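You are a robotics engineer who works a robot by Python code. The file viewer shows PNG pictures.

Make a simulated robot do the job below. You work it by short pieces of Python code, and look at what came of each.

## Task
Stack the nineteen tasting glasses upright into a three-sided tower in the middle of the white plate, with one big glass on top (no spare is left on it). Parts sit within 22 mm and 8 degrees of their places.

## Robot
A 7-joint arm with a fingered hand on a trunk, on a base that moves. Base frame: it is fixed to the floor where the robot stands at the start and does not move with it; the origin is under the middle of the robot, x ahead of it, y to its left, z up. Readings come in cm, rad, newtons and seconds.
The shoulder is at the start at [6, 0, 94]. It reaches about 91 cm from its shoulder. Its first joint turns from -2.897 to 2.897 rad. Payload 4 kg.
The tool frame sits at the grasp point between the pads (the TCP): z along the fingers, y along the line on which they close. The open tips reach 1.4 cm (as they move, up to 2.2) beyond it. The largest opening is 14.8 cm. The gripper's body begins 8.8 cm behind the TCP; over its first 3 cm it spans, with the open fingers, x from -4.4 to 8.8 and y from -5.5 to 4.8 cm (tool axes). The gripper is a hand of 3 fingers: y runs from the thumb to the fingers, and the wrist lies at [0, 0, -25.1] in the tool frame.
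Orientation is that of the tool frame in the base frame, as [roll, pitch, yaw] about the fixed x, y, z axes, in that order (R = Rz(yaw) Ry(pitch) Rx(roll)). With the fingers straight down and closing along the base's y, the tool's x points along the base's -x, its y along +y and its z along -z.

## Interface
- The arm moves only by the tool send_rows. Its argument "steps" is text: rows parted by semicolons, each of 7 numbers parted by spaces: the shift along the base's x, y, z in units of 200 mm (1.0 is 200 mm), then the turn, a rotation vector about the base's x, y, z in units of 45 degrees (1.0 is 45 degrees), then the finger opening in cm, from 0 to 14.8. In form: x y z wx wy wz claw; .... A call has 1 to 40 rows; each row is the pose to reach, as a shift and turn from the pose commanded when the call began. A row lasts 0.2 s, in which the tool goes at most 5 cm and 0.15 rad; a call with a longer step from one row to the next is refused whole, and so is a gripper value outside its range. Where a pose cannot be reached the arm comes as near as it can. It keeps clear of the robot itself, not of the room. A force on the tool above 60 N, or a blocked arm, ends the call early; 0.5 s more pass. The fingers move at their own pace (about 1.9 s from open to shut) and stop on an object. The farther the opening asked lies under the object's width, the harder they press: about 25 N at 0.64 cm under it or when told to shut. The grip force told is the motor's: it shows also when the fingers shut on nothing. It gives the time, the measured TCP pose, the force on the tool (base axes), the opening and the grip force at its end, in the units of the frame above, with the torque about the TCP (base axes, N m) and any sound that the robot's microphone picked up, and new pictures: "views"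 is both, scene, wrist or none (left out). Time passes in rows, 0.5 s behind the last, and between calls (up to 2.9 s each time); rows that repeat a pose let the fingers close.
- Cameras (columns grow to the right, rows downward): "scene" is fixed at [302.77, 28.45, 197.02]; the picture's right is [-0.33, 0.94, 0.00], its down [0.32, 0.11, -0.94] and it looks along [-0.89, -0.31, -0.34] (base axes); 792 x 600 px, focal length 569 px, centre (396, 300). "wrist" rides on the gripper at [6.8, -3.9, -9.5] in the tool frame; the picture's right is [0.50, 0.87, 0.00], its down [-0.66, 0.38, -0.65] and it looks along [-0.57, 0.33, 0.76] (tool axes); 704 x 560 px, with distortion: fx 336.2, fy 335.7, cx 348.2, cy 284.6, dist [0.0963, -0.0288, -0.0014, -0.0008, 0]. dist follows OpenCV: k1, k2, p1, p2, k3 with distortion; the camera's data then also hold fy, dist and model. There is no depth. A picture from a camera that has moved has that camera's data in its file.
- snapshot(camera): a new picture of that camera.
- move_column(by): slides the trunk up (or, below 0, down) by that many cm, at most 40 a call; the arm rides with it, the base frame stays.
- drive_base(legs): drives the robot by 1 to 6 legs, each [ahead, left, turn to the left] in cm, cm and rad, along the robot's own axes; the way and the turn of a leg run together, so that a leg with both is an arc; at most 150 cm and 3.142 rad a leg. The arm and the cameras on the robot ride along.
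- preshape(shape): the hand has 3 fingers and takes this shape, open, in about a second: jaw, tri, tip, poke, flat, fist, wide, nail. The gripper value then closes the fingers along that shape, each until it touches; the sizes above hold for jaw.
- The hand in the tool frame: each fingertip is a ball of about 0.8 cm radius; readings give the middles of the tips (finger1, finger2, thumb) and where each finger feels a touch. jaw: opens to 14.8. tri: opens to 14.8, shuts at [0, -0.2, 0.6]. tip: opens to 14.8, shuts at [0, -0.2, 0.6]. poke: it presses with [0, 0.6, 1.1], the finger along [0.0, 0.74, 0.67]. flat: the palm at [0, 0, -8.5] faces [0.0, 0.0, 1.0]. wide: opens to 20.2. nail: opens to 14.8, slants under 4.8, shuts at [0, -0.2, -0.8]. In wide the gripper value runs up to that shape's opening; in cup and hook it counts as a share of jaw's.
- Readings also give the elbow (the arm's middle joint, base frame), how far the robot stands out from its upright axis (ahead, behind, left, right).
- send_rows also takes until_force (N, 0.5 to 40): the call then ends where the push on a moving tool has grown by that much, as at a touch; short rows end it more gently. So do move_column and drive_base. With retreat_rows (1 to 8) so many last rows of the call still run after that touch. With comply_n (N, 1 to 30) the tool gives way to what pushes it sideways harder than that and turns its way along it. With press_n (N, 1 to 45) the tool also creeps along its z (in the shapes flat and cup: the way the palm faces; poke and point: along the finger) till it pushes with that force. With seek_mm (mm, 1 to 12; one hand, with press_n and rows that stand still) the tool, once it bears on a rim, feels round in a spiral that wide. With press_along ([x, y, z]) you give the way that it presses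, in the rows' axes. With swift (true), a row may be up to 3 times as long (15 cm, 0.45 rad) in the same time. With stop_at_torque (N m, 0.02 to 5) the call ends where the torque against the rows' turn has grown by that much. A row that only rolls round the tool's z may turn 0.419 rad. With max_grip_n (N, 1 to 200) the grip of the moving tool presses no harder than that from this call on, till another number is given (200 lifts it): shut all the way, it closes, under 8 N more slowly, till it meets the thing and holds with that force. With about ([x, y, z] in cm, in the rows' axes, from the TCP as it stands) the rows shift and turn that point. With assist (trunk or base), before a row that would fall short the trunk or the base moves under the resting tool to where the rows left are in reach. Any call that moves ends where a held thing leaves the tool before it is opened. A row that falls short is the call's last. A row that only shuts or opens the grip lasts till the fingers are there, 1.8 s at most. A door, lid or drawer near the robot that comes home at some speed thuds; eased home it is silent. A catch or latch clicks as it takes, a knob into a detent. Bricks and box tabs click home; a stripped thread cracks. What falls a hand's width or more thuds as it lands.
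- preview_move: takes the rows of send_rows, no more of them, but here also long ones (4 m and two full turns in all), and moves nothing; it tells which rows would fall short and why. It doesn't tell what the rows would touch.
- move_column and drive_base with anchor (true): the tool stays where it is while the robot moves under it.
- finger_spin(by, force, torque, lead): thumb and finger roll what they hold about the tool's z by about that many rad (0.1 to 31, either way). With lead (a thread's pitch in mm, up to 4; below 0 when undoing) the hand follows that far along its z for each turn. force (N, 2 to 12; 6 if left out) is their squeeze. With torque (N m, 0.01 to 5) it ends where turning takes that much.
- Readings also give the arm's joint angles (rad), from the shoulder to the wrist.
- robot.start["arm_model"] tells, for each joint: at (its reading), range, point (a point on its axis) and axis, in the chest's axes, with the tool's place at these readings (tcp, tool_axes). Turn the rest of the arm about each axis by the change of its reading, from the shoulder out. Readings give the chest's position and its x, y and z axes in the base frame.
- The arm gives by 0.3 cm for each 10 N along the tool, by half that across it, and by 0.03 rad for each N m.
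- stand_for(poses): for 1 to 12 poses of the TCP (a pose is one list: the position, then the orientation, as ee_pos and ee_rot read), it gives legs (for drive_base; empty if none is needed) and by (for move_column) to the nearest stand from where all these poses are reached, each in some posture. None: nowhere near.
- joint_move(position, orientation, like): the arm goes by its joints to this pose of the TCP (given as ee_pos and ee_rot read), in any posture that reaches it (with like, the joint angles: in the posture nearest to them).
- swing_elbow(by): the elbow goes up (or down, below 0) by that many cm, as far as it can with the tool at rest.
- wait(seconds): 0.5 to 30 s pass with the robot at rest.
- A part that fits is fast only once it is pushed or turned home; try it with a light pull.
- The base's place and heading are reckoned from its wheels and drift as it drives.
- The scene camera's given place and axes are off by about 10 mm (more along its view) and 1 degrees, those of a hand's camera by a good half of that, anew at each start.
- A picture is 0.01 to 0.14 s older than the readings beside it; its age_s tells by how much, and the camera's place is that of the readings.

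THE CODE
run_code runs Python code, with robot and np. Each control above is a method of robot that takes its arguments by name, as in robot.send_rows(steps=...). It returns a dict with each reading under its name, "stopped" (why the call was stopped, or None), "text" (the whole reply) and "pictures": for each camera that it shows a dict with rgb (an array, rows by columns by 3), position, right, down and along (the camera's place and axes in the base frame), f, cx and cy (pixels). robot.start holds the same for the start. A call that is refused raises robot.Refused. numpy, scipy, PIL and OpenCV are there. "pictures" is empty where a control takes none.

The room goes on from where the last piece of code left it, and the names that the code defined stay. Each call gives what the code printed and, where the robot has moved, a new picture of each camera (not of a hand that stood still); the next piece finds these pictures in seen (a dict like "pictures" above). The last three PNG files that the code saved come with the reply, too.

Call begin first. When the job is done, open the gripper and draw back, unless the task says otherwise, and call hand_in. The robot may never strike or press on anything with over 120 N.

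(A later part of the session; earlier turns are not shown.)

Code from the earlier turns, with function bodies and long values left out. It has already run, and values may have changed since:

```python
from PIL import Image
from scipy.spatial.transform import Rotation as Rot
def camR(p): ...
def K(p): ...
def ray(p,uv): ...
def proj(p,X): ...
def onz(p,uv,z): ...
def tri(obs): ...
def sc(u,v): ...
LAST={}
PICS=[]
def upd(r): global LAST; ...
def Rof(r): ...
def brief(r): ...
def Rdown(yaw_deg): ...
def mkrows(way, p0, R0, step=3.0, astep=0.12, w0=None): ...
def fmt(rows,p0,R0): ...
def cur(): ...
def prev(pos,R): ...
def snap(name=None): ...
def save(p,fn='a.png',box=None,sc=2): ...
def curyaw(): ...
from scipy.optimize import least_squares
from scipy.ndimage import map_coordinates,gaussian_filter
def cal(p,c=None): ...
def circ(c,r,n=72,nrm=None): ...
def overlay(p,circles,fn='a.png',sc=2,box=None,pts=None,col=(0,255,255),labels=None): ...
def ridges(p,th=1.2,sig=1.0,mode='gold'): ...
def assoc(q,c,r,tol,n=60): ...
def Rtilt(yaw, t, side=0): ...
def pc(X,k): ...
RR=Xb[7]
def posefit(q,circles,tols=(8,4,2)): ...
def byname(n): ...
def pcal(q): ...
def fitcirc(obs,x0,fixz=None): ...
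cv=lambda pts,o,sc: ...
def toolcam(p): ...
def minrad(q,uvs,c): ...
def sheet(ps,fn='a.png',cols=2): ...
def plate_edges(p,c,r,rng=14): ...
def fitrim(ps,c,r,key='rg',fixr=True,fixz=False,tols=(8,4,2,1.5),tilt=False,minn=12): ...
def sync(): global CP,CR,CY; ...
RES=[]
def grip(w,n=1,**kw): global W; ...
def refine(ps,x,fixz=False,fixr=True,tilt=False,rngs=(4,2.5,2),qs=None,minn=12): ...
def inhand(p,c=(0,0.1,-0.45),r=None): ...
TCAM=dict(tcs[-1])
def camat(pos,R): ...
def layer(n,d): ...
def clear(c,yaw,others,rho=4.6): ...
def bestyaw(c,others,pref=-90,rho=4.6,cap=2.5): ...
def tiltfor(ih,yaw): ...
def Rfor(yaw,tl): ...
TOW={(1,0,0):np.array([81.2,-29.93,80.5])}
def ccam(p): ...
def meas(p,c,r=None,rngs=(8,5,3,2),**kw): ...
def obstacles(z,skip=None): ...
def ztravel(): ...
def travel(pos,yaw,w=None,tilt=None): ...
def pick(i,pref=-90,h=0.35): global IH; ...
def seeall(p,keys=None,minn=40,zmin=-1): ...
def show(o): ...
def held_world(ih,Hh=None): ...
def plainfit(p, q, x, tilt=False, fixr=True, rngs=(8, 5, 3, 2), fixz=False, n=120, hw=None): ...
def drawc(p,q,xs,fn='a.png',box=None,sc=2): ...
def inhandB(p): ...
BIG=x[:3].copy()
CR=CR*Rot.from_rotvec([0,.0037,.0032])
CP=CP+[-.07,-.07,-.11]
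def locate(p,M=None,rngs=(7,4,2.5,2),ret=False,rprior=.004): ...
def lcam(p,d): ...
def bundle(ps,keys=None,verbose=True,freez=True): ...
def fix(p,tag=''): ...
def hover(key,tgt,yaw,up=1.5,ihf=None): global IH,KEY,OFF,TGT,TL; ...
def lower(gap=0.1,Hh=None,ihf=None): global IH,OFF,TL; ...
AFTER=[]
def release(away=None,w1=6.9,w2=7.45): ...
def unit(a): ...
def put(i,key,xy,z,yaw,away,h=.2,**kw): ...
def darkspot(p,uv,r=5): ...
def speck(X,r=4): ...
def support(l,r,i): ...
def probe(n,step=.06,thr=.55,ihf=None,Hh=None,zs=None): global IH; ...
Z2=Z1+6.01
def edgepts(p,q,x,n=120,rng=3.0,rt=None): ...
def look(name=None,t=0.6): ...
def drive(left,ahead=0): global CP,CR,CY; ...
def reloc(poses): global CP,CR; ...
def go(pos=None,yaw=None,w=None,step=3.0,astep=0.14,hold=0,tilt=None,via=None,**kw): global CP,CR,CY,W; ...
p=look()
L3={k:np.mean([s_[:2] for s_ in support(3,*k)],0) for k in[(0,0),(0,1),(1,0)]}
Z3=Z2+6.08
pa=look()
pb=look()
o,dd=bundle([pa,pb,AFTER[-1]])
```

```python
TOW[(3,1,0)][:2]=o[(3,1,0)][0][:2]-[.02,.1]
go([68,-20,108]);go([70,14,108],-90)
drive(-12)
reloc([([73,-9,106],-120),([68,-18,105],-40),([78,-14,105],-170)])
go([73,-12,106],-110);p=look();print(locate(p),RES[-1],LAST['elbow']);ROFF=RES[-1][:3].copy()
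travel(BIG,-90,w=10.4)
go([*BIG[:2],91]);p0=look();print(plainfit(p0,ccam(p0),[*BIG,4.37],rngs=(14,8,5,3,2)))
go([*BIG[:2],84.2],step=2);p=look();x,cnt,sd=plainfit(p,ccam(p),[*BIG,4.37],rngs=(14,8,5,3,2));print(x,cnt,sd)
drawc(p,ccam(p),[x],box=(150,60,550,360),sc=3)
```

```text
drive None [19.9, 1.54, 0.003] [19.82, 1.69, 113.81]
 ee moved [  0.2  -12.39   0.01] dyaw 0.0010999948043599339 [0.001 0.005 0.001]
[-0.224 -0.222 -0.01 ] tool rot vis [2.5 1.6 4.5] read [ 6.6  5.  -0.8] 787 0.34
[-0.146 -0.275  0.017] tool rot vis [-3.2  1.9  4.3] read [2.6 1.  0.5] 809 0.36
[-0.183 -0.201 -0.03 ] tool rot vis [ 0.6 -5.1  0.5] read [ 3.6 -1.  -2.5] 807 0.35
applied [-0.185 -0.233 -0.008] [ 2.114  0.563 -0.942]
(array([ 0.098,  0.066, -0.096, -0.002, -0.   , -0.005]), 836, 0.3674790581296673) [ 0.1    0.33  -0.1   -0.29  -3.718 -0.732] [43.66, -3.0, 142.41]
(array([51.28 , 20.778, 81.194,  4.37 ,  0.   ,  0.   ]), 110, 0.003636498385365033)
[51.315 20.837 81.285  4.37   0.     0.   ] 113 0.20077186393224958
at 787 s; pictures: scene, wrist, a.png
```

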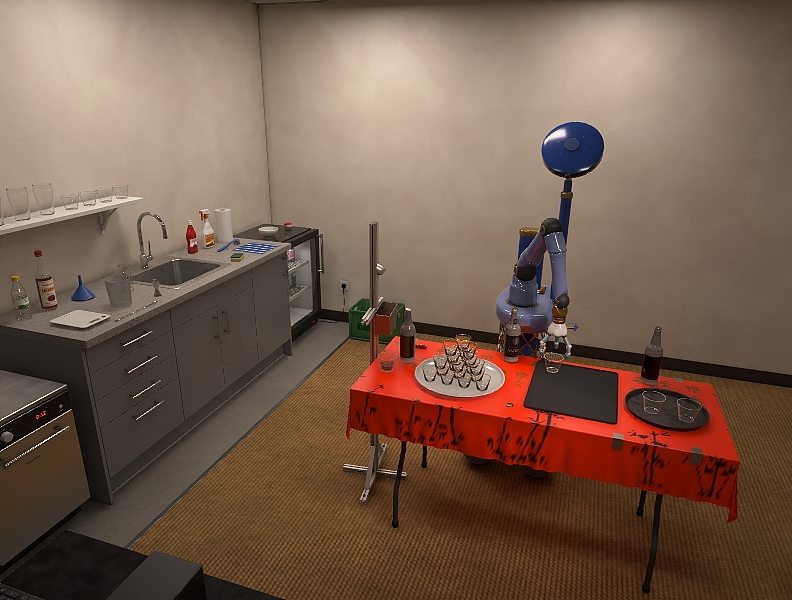

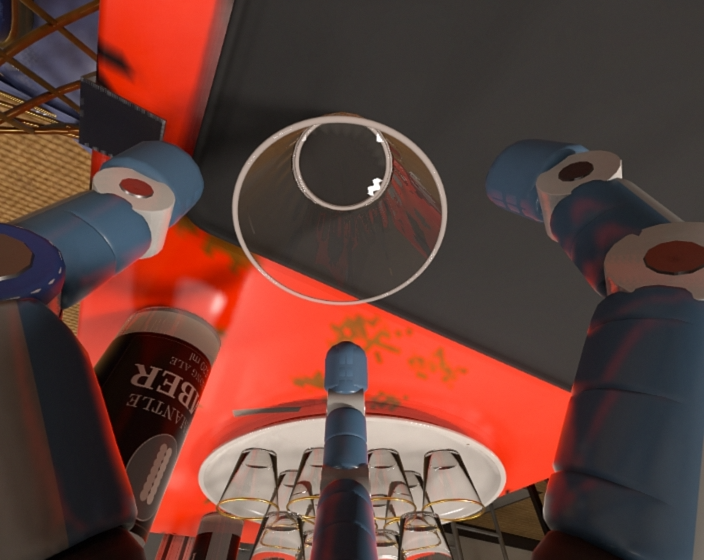

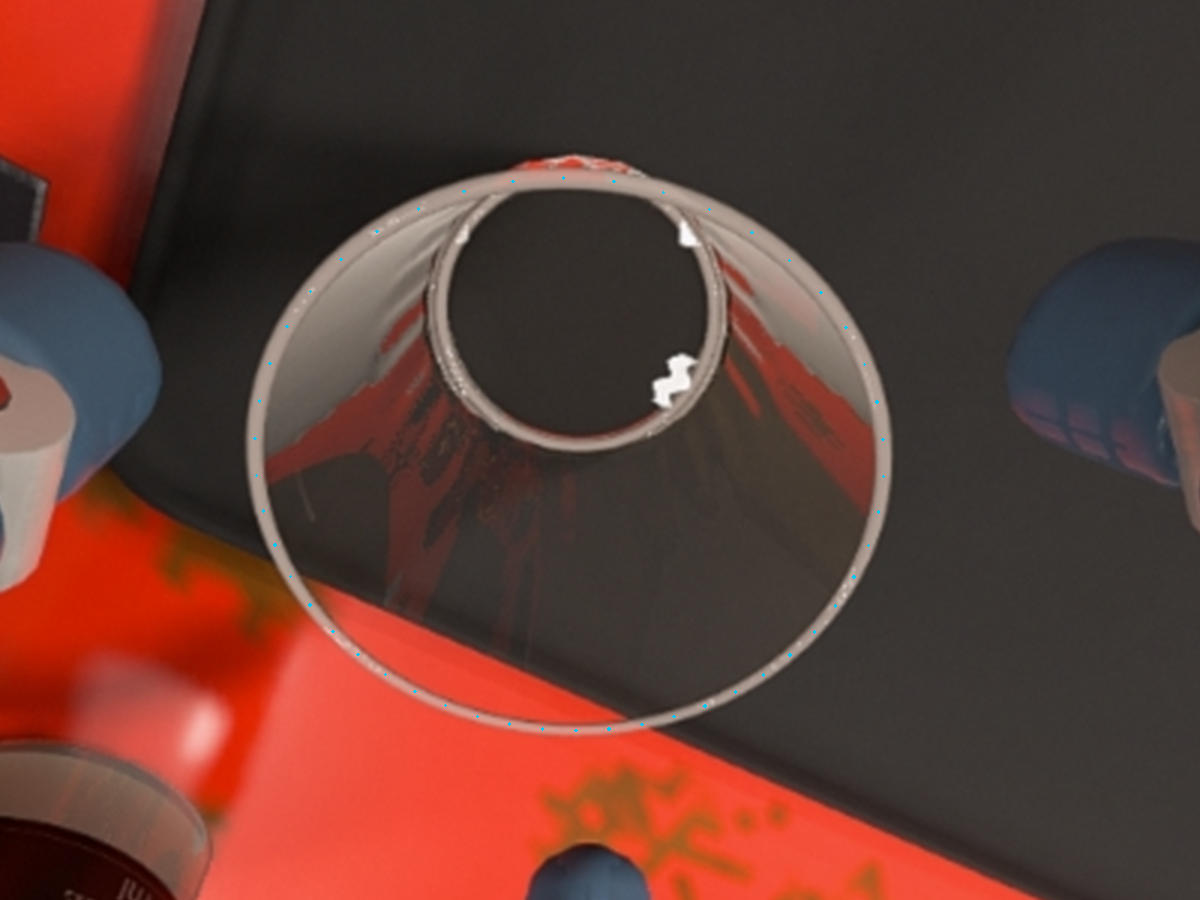

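```python
def tubefit(p,q,x,tilt=True,rngs=(10,6,4,2.5,2),rt=.1,n=120):
    if 'sm' not in p: p['sm']=gaussian_filter(p['rgb'].astype(np.float32),(0.6,0.6,0))
    a=p['sm'];x=np.array(x,float);x=np.r_[x,np.zeros(6-len(x))];free=np.array([1,1,1,0,tilt,tilt],bool)
    for rng in rngs:
        P=circ(x[:3],x[3],n,x[4:6]);dd=P-q['position'];dd/=np.linalg.norm(dd,axis=1,keepdims=True)
        uv=proj(q,P);tg=np.roll(uv,-1,0)-np.roll(uv,1,0);tg/=np.linalg.norm(tg,axis=1,keepdims=True);nn=np.c_[-tg[:,1],tg[:,0]]
        side=np.cross(np.roll(P,-1,0)-np.roll(P,1,0),dd);side/=np.linalg.norm(side,axis=1,keepdims=True)
        hw=np.maximum(np.abs(((proj(q,P+side*rt)-uv)*nn).sum(1)),1.1);t=np.arange(-rng,rng+.01,.2)
        def samp(off):
            s_=uv[:,None,:]+(t[None,:]+off[:,None])[...,None]*nn[:,None,:]
            return np.stack([map_coordinates(a[...,k],[s_[...,1],s_[...,0]],order=1,mode='nearest') for k in range(3)],-1)
        m=samp(hw*0);g1=np.linalg.norm(samp(hw+.7)-samp(hw-.7),axis=-1);g2=np.linalg.norm(samp(-hw+.7)-samp(-hw-.7),axis=-1)
        sc_=np.sqrt(np.minimum(g1,40)*np.minimum(g2,40)+.2*np.sqrt(g1*g2))*(m[...,2]>.6*m[...,0])*(m[...,0]>110)*(m[...,0]>m[...,2])
        sc_=gaussian_filter(sc_,(1,1.5),mode=('wrap','nearest'))
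        k=sc_.argmax(1);ok=(sc_.max(1)>4)&(k>0)&(k<len(t)-1);pt=uv+t[k][:,None]*nn
        def f(y):
            z=x.copy();z[free]=y;return ((proj(q,circ(z[:3],z[3],n,z[4:6]))-pt)*nn).sum(1)[ok]
        o=least_squares(f,x[free],loss='cauchy',f_scale=.5);x[free]=o.x
    return x,int(ok.sum()),float(np.median(np.abs(o.fun)))
x,cnt,sd=tubefit(p,ccam(p),x[:4],tilt=False);print(x,cnt,sd);BIG=x[:3].copy();ZB=BIG[2]
def inhandB(p):
    x,cnt,sd=tubefit(p,TCAM,[0.08,.05,-.42,4.37])
    nrm=Rot.from_rotvec([x[4],x[5],0]).apply([0,0,1])
    return dict(loc=x[:3],nrm=nrm,tilt=round(float(np.degrees(np.arccos(nrm[2]))),2),cnt=cnt,sd=round(sd,2),x=x)
go(BIG-CR.apply([.03,.05,-.35]),step=.8,hold=1);p=look();print('standing',inhandB(p),CP)
r=grip(0,1,max_grip_n=3);print(r['width'],r.get('touch'));assert 7<r['width']<8.7
go(CP+[0,0,2],step=.6);go(CP+[0,0,6],step=2);p=look();IH=inhandB(p);print(IH)
BIG=None
top=np.mean([TOW[k][:2] for k in TOW if k[0]==3],0);ZT=Z3+6.03+(ZB-80.35);print(top,ZT)
go([CP[0]+3,CP[1],106],step=2.5);go([*top,106],-110,via=[[70,6,106]],step=2.5)
p=look();IH=inhandB(p);print(IH);fix(p)
drawc(p,TCAM,[IH['x']],box=(150,60,550,400),sc=3)
```

```text
[51.319 20.822 81.267  4.37   0.     0.   ] 118 0.19469396844103487
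standing {'loc': array([ 0.118,  0.032, -0.364]), 'nrm': array([-0.005, -0.002,  1.   ]), 'tilt': 0.29, 'cnt': 119, 'sd': 0.2, 'x': array([ 0.118,  0.032, -0.364,  4.37 ,  0.002, -0.005])} [51.269 20.792 80.917]
8.15 [[3.65, 2.12, 0.46], [-3.48, 2.1, 0.38], [0.09, -4.41, -0.08]]
{'loc': array([ 0.121, -0.005, -0.291]), 'nrm': array([-0.018,  0.019,  1.   ]), 'tilt': 1.5, 'cnt': 115, 'sd': 0.22, 'x': array([ 0.121, -0.005, -0.291,  4.37 , -0.019, -0.018])}
[ 74.445 -18.151] 99.54745134363856
{'loc': array([ 0.137,  0.008, -0.306]), 'nrm': array([-0.016,  0.014,  1.   ]), 'tilt': 1.23, 'cnt': 118, 'sd': 0.21, 'x': array([ 0.137,  0.008, -0.306,  4.37 , -0.014, -0.016])}
  fix  [-0.071 -0.144 -0.048] [-1.5 -2.7  1.8] 312 0.42
at 800 s; pictures: scene, wrist, a.png
```

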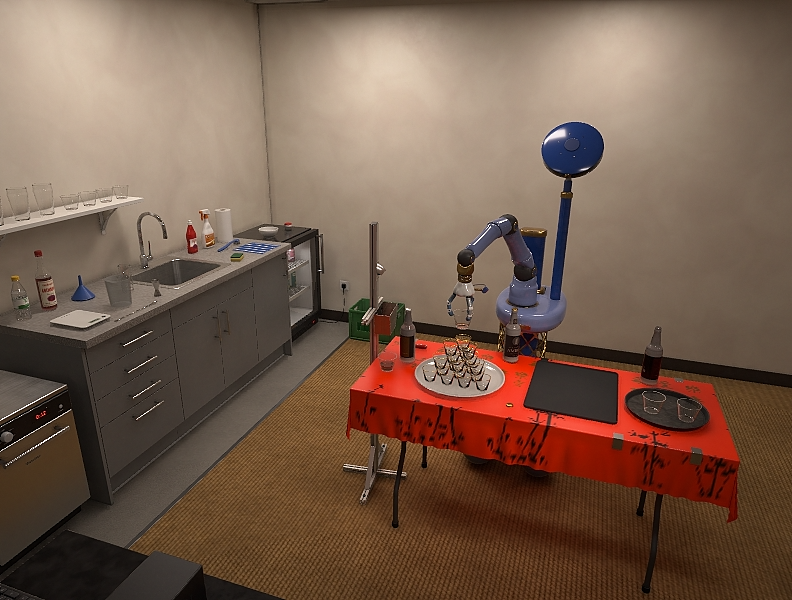

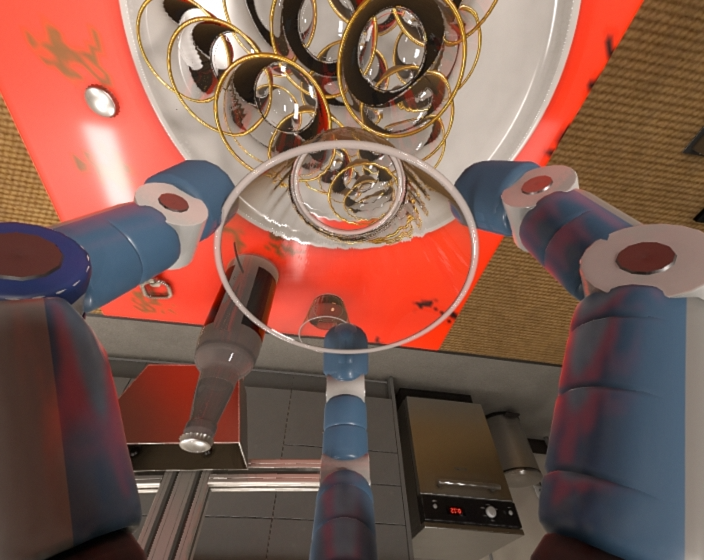

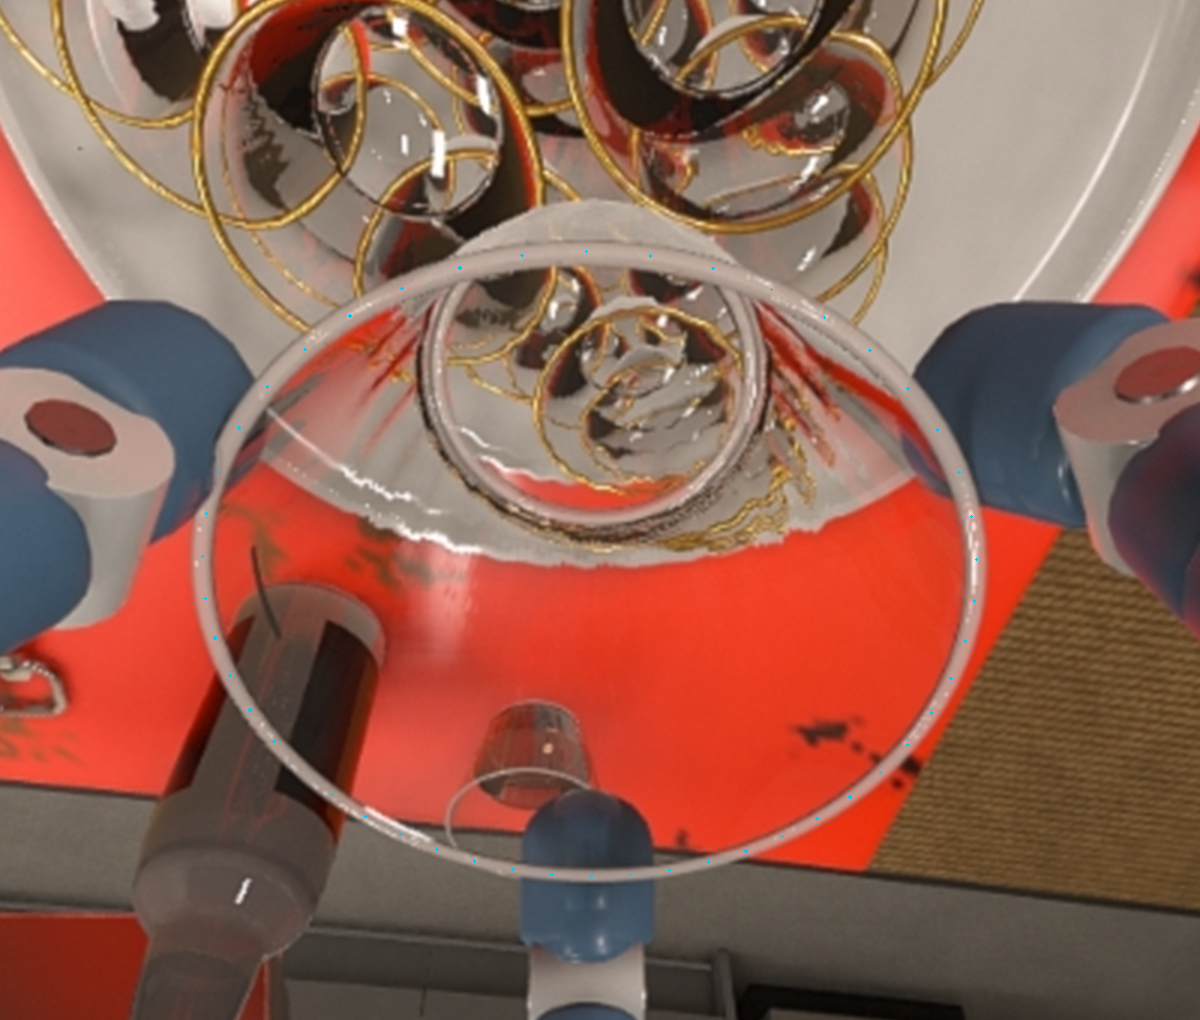

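```python
tiles=[]
for q in PICS:
    c=cal(q)
    for X in([74.2,62.5,79.5],[76.5,75.6,79.5]):
        v=np.array(X)-c['position'];dist=np.linalg.norm(v)
        if v@c['along']/dist<.6: continue
        u,w=proj(c,X)[0];s_=336*6/(v@c['along'])
        if dist<52 and 120<u<580 and s_<w<400: tiles.append((dist,Image.fromarray(q['rgb']).crop((int(u-s_),int(w-s_),int(u+s_),int(w+s_))).resize((420,420),Image.LANCZOS)))
tiles.sort(key=lambda t:t[0]);print([round(t[0]) for t in tiles])
im=Image.new('RGB',(1680,1260))
for i,(d_,t) in enumerate(tiles[:12]): im.paste(t,(420*(i%4),420*(i//4)))
im.save('a.png')
save(PICS[-1],'b.png',(200,190,300,310),10)
```

```text
[]
at 800 s; pictures: a.png, b.png
```

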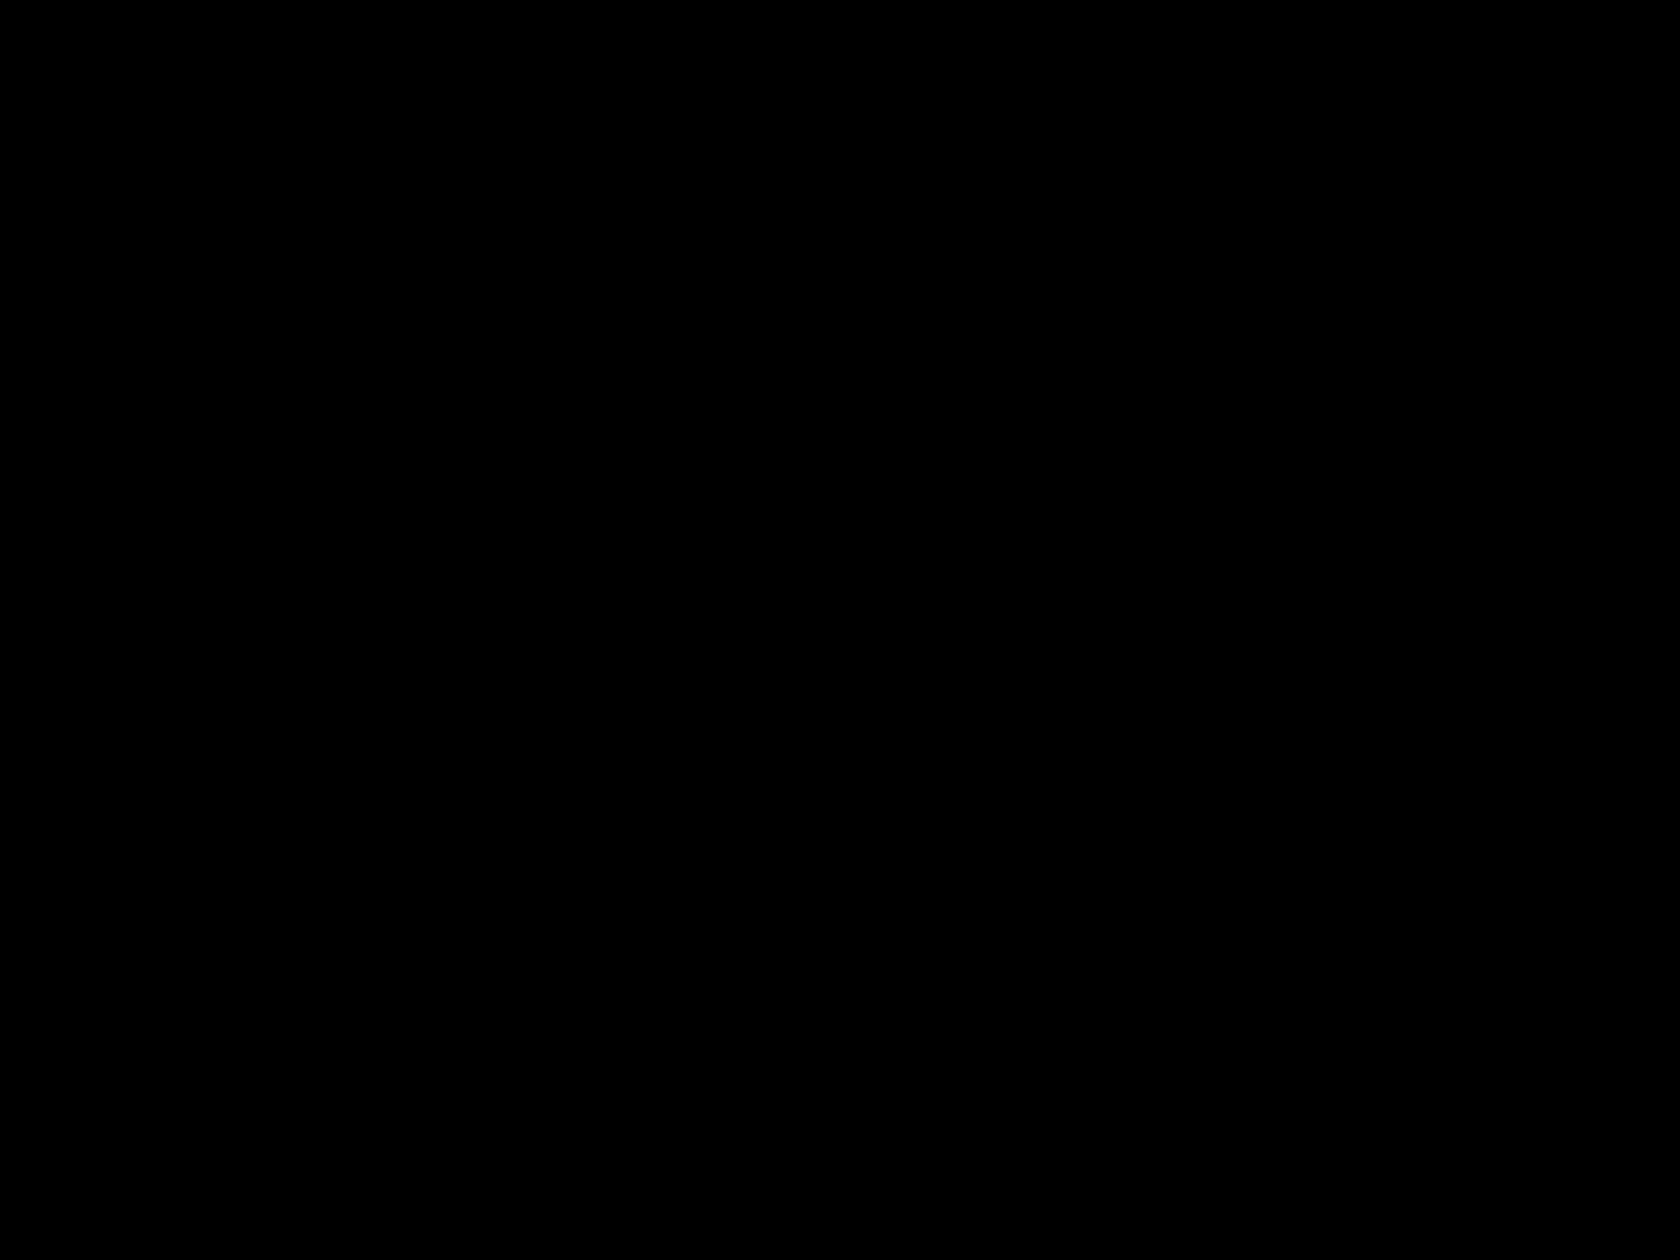

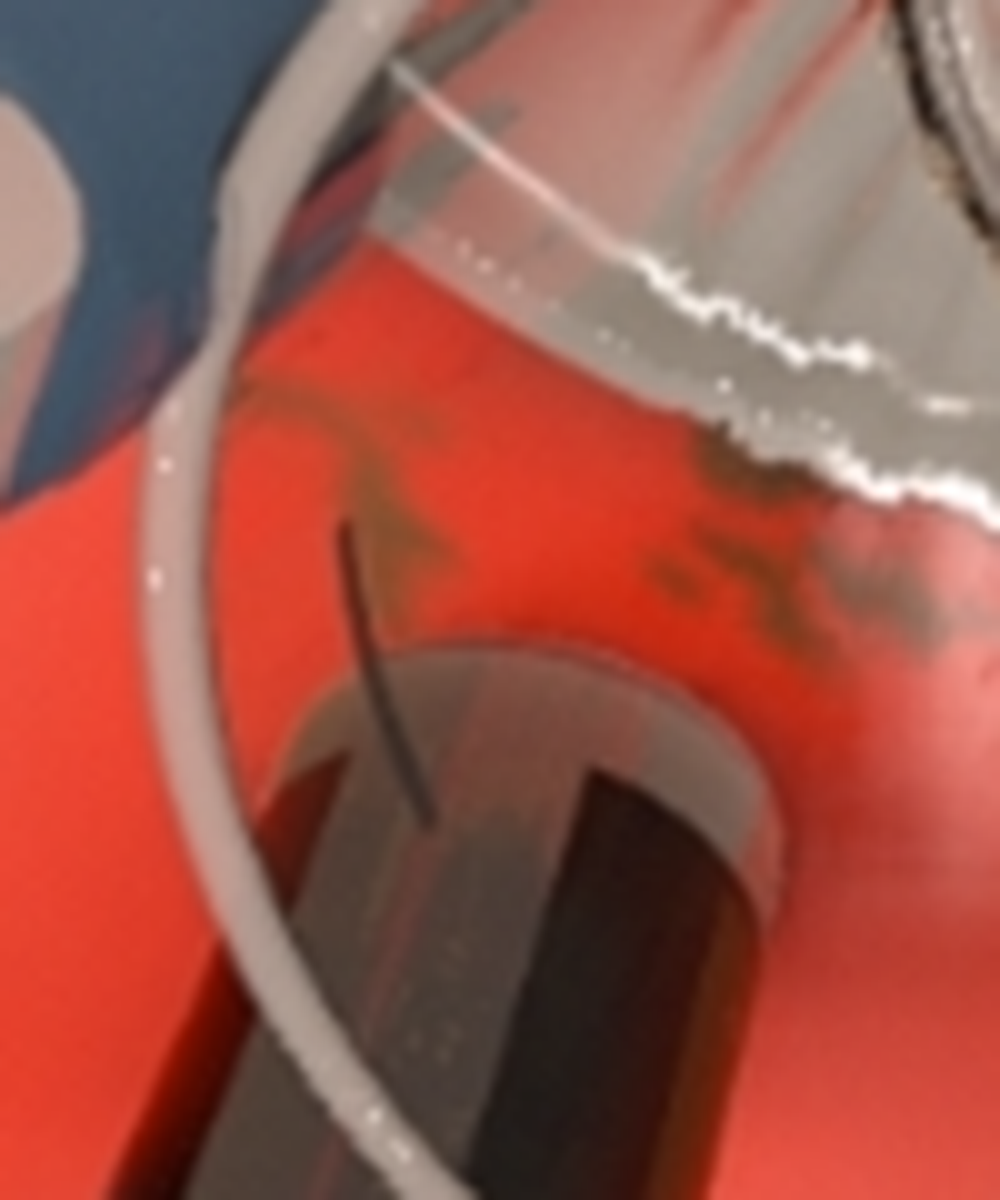

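```python
HB=6.95;KEY='big';TGT=np.r_[top,ZT]
TL=tiltfor(IH,-90);go(TGT-Rfor(-90,TL).apply(IH['loc'])+[0,0,1.6],-90,tilt=TL,step=1.2)
p=look();IH=inhandB(p);print(IH);d=fix(p);OFF=d[:3] if d is not None else np.zeros(3)
p=lower(gap=.28,Hh=HB,ihf=inhandB)
```

```text
{'loc': array([ 0.146,  0.012, -0.315]), 'nrm': array([-0.017,  0.012,  1.   ]), 'tilt': 1.2, 'cnt': 112, 'sd': 0.18, 'x': array([ 0.146,  0.012, -0.315,  4.37 , -0.012, -0.017])}
  fix  [ 0.004 -0.05   0.049] [ 0.2 -2.   1.3] 196 0.33
  fix  [-0.072 -0.044 -0.032] [-0.8 -1.   1.7] 185 0.31
  fix  [-0.02  -0.03  -0.008] [-0.4 -1.2  1.6] 184 0.34
  low: rim-target [ 0.033 -0.042  0.288] base [0.044 0.028] tilt 0.6 F [0.35, 0.18, -0.3]
at 805 s; pictures: scene, wrist
```

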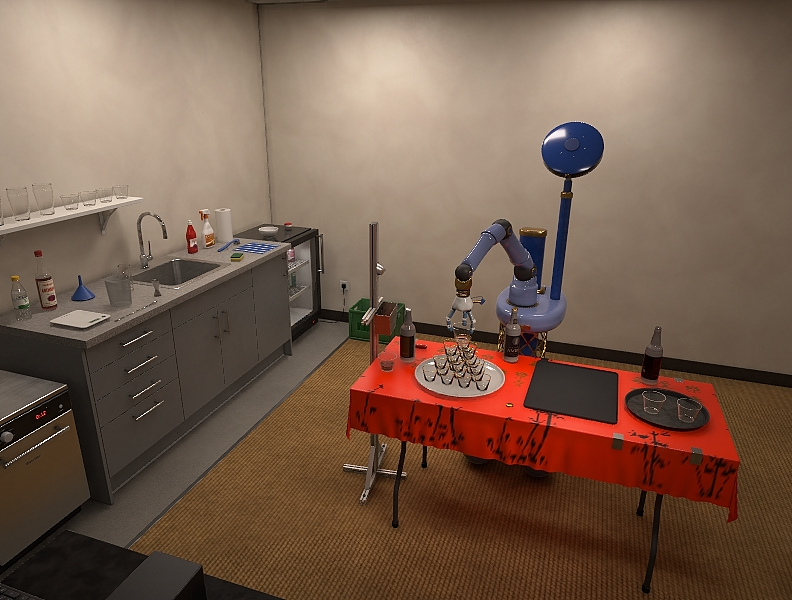

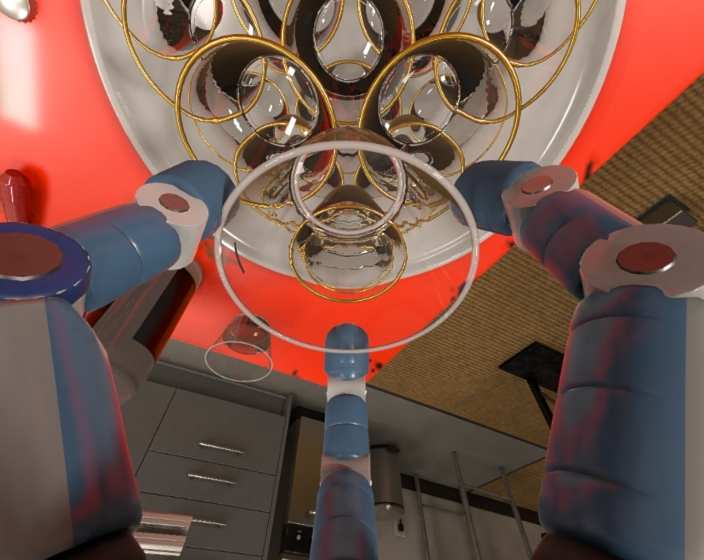

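```python
print(probe(6,step=.05,thr=.4,ihf=inhandB,Hh=HB,zs=ZT))
```

```text
f0 [0.06, 0.04, -0.2]
cmd z 99.47 rim-support 0.245 tilt 0.4 loc z -0.32 dF 0.21 [-0.008 -0.029  0.008] 0.32
cmd z 99.42 rim-support 0.180 tilt 0.4 loc z -0.31 dF 0.18 [ 0.013 -0.023 -0.003] 0.33
cmd z 99.37 rim-support 0.180 tilt 0.5 loc z -0.31 dF 0.06 [ 0.016 -0.023  0.047] 0.33
cmd z 99.32 rim-support 0.054 tilt 0.4 loc z -0.31 dF 0.02 [-0.022 -0.035 -0.031] 0.34
cmd z 99.27 rim-support 0.033 tilt 0.4 loc z -0.32 dF 0.17 [-0.016 -0.035 -0.004] 0.31
cmd z 99.22 rim-support 0.001 tilt 0.4 loc z -0.32 dF 0.26 [-0.    -0.031  0.011] 0.31
False
at 826 s; pictures: scene, wrist
```

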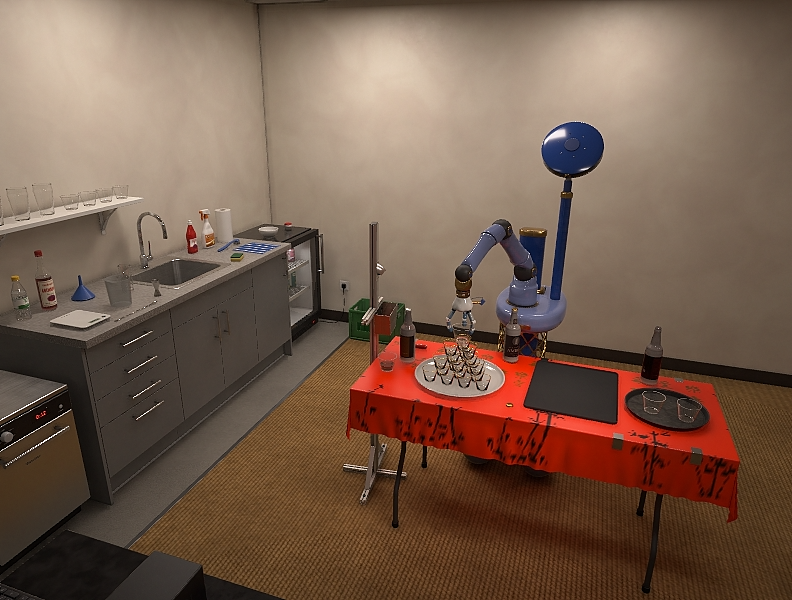

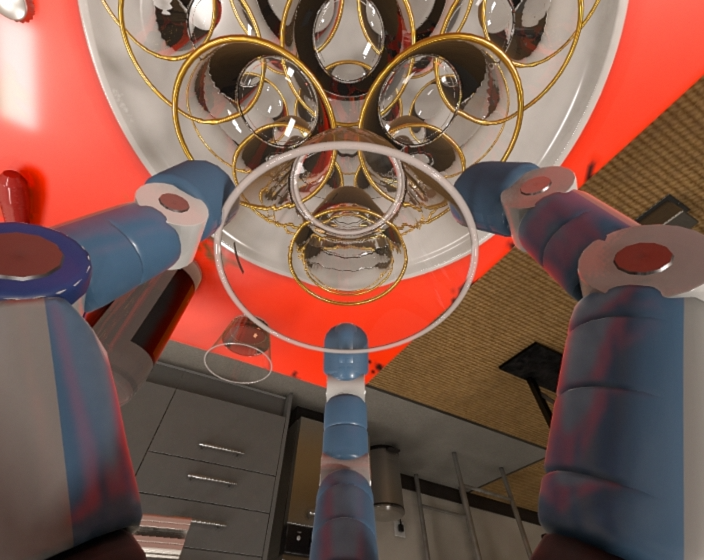

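```python
grip(8.7,1);grip(8.7,1);p=look();print(inhandB(p),LAST['width'],LAST.get('touch'))
grip(9.4,1);grip(10.4,1);p=look();print(inhandB(p),LAST['width'],LAST.get('touch'))
go(CP+[0,0,2.5],tilt=TL,step=.5);go(CP+[0,0,5],step=1.5);p=look()
TOWB=TGT.copy();p['held']=TOWB;p['heldr']=4.5
d=fix(p);x,cnt,sd=tubefit(p,lcam(p,d) if d is not None else ccam(p),[*TGT,4.37]);print(x[:3]-TGT,np.degrees(x[4:]),cnt,sd)
```

```text
{'loc': array([ 0.251, -0.118, -0.355]), 'nrm': array([-0.016,  0.02 ,  1.   ]), 'tilt': 1.47, 'cnt': 113, 'sd': 0.17, 'x': array([ 0.251, -0.118, -0.355,  4.37 , -0.02 , -0.016])} 8.69 None
{'loc': array([ 0.25 , -0.128, -0.359]), 'nrm': array([-0.016,  0.022,  1.   ]), 'tilt': 1.52, 'cnt': 100, 'sd': 0.14, 'x': array([ 0.25 , -0.128, -0.359,  4.37 , -0.022, -0.016])} 10.19 None
  fix  [ 0.003  0.045 -0.059] [ 0.6 -2.3  0. ] 197 0.45
[-0.038  0.106  0.088] [ 2.495 -1.177] 113 0.3791851586648066
at 833 s; pictures: scene, wrist
```

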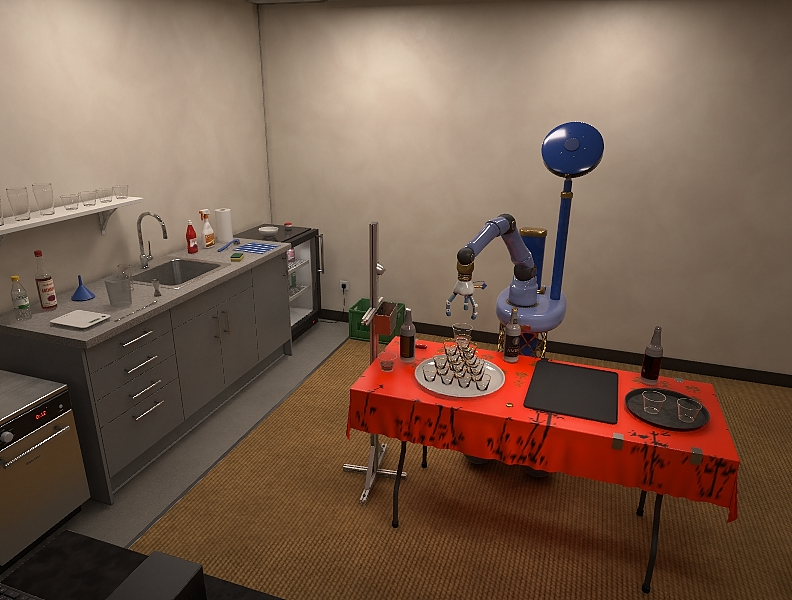

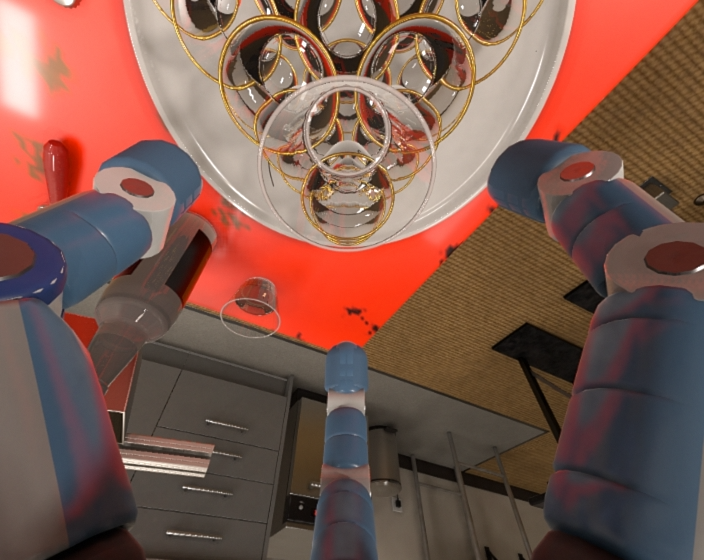

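```python
go([CP[0],CP[1],110],step=2);go([74,16,110],-120,w=14.8)
go([74.4,20,97],-120,tilt=[np.radians(-25),0],step=2);pa=look()
upd(robot.wait(seconds=30));pb=look()
for p in(pa,pb):
    p['held']=TOWB;p['heldr']=4.5
    d,cnt,sd=locate(p,rprior=.01);q=lcam(p,d);print(d[:3],cnt,sd)
    x,cnt,sd=tubefit(p,q,[*TGT,4.37],rngs=(4,2.5,2));print('big',x[:3],np.degrees(x[4:]),cnt)
print('picture change',np.abs(gaussian_filter(pa['rgb'].astype(float),(1,1,0))-gaussian_filter(pb['rgb'].astype(float),(1,1,0))).max())
uv=proj(q,[*top,88])[0];print(uv)
box=(int(uv[0]-170),int(uv[1]-140),int(uv[0]+170),int(uv[1]+140))
im=Image.fromarray(pb['rgb']).crop(box).resize((1360,1120),Image.LANCZOS).rotate(180);im.save('a.png')
drawc(pb,q,[np.r_[v,RR] for v in TOW.values()]+[np.r_[TGT,4.37]],'b.png',box,4)
r2=robot.snapshot(camera='scene');save(r2['pictures']['scene'],'c.png',(370,300,560,420),8)
```

```text
[ 0.065 -0.127 -0.209] 877 0.36988680927466033
big [ 74.201 -15.699  99.971] [0.311 4.23 ] 63
[ 0.142 -0.083 -0.208] 890 0.3873861270729875
big [ 74.222 -17.295  99.874] [-0.172  4.474] 68
picture change 28.28182166727285
[348.613 327.518]
at 870 s; pictures: scene, wrist, a.png, b.png, c.png
```

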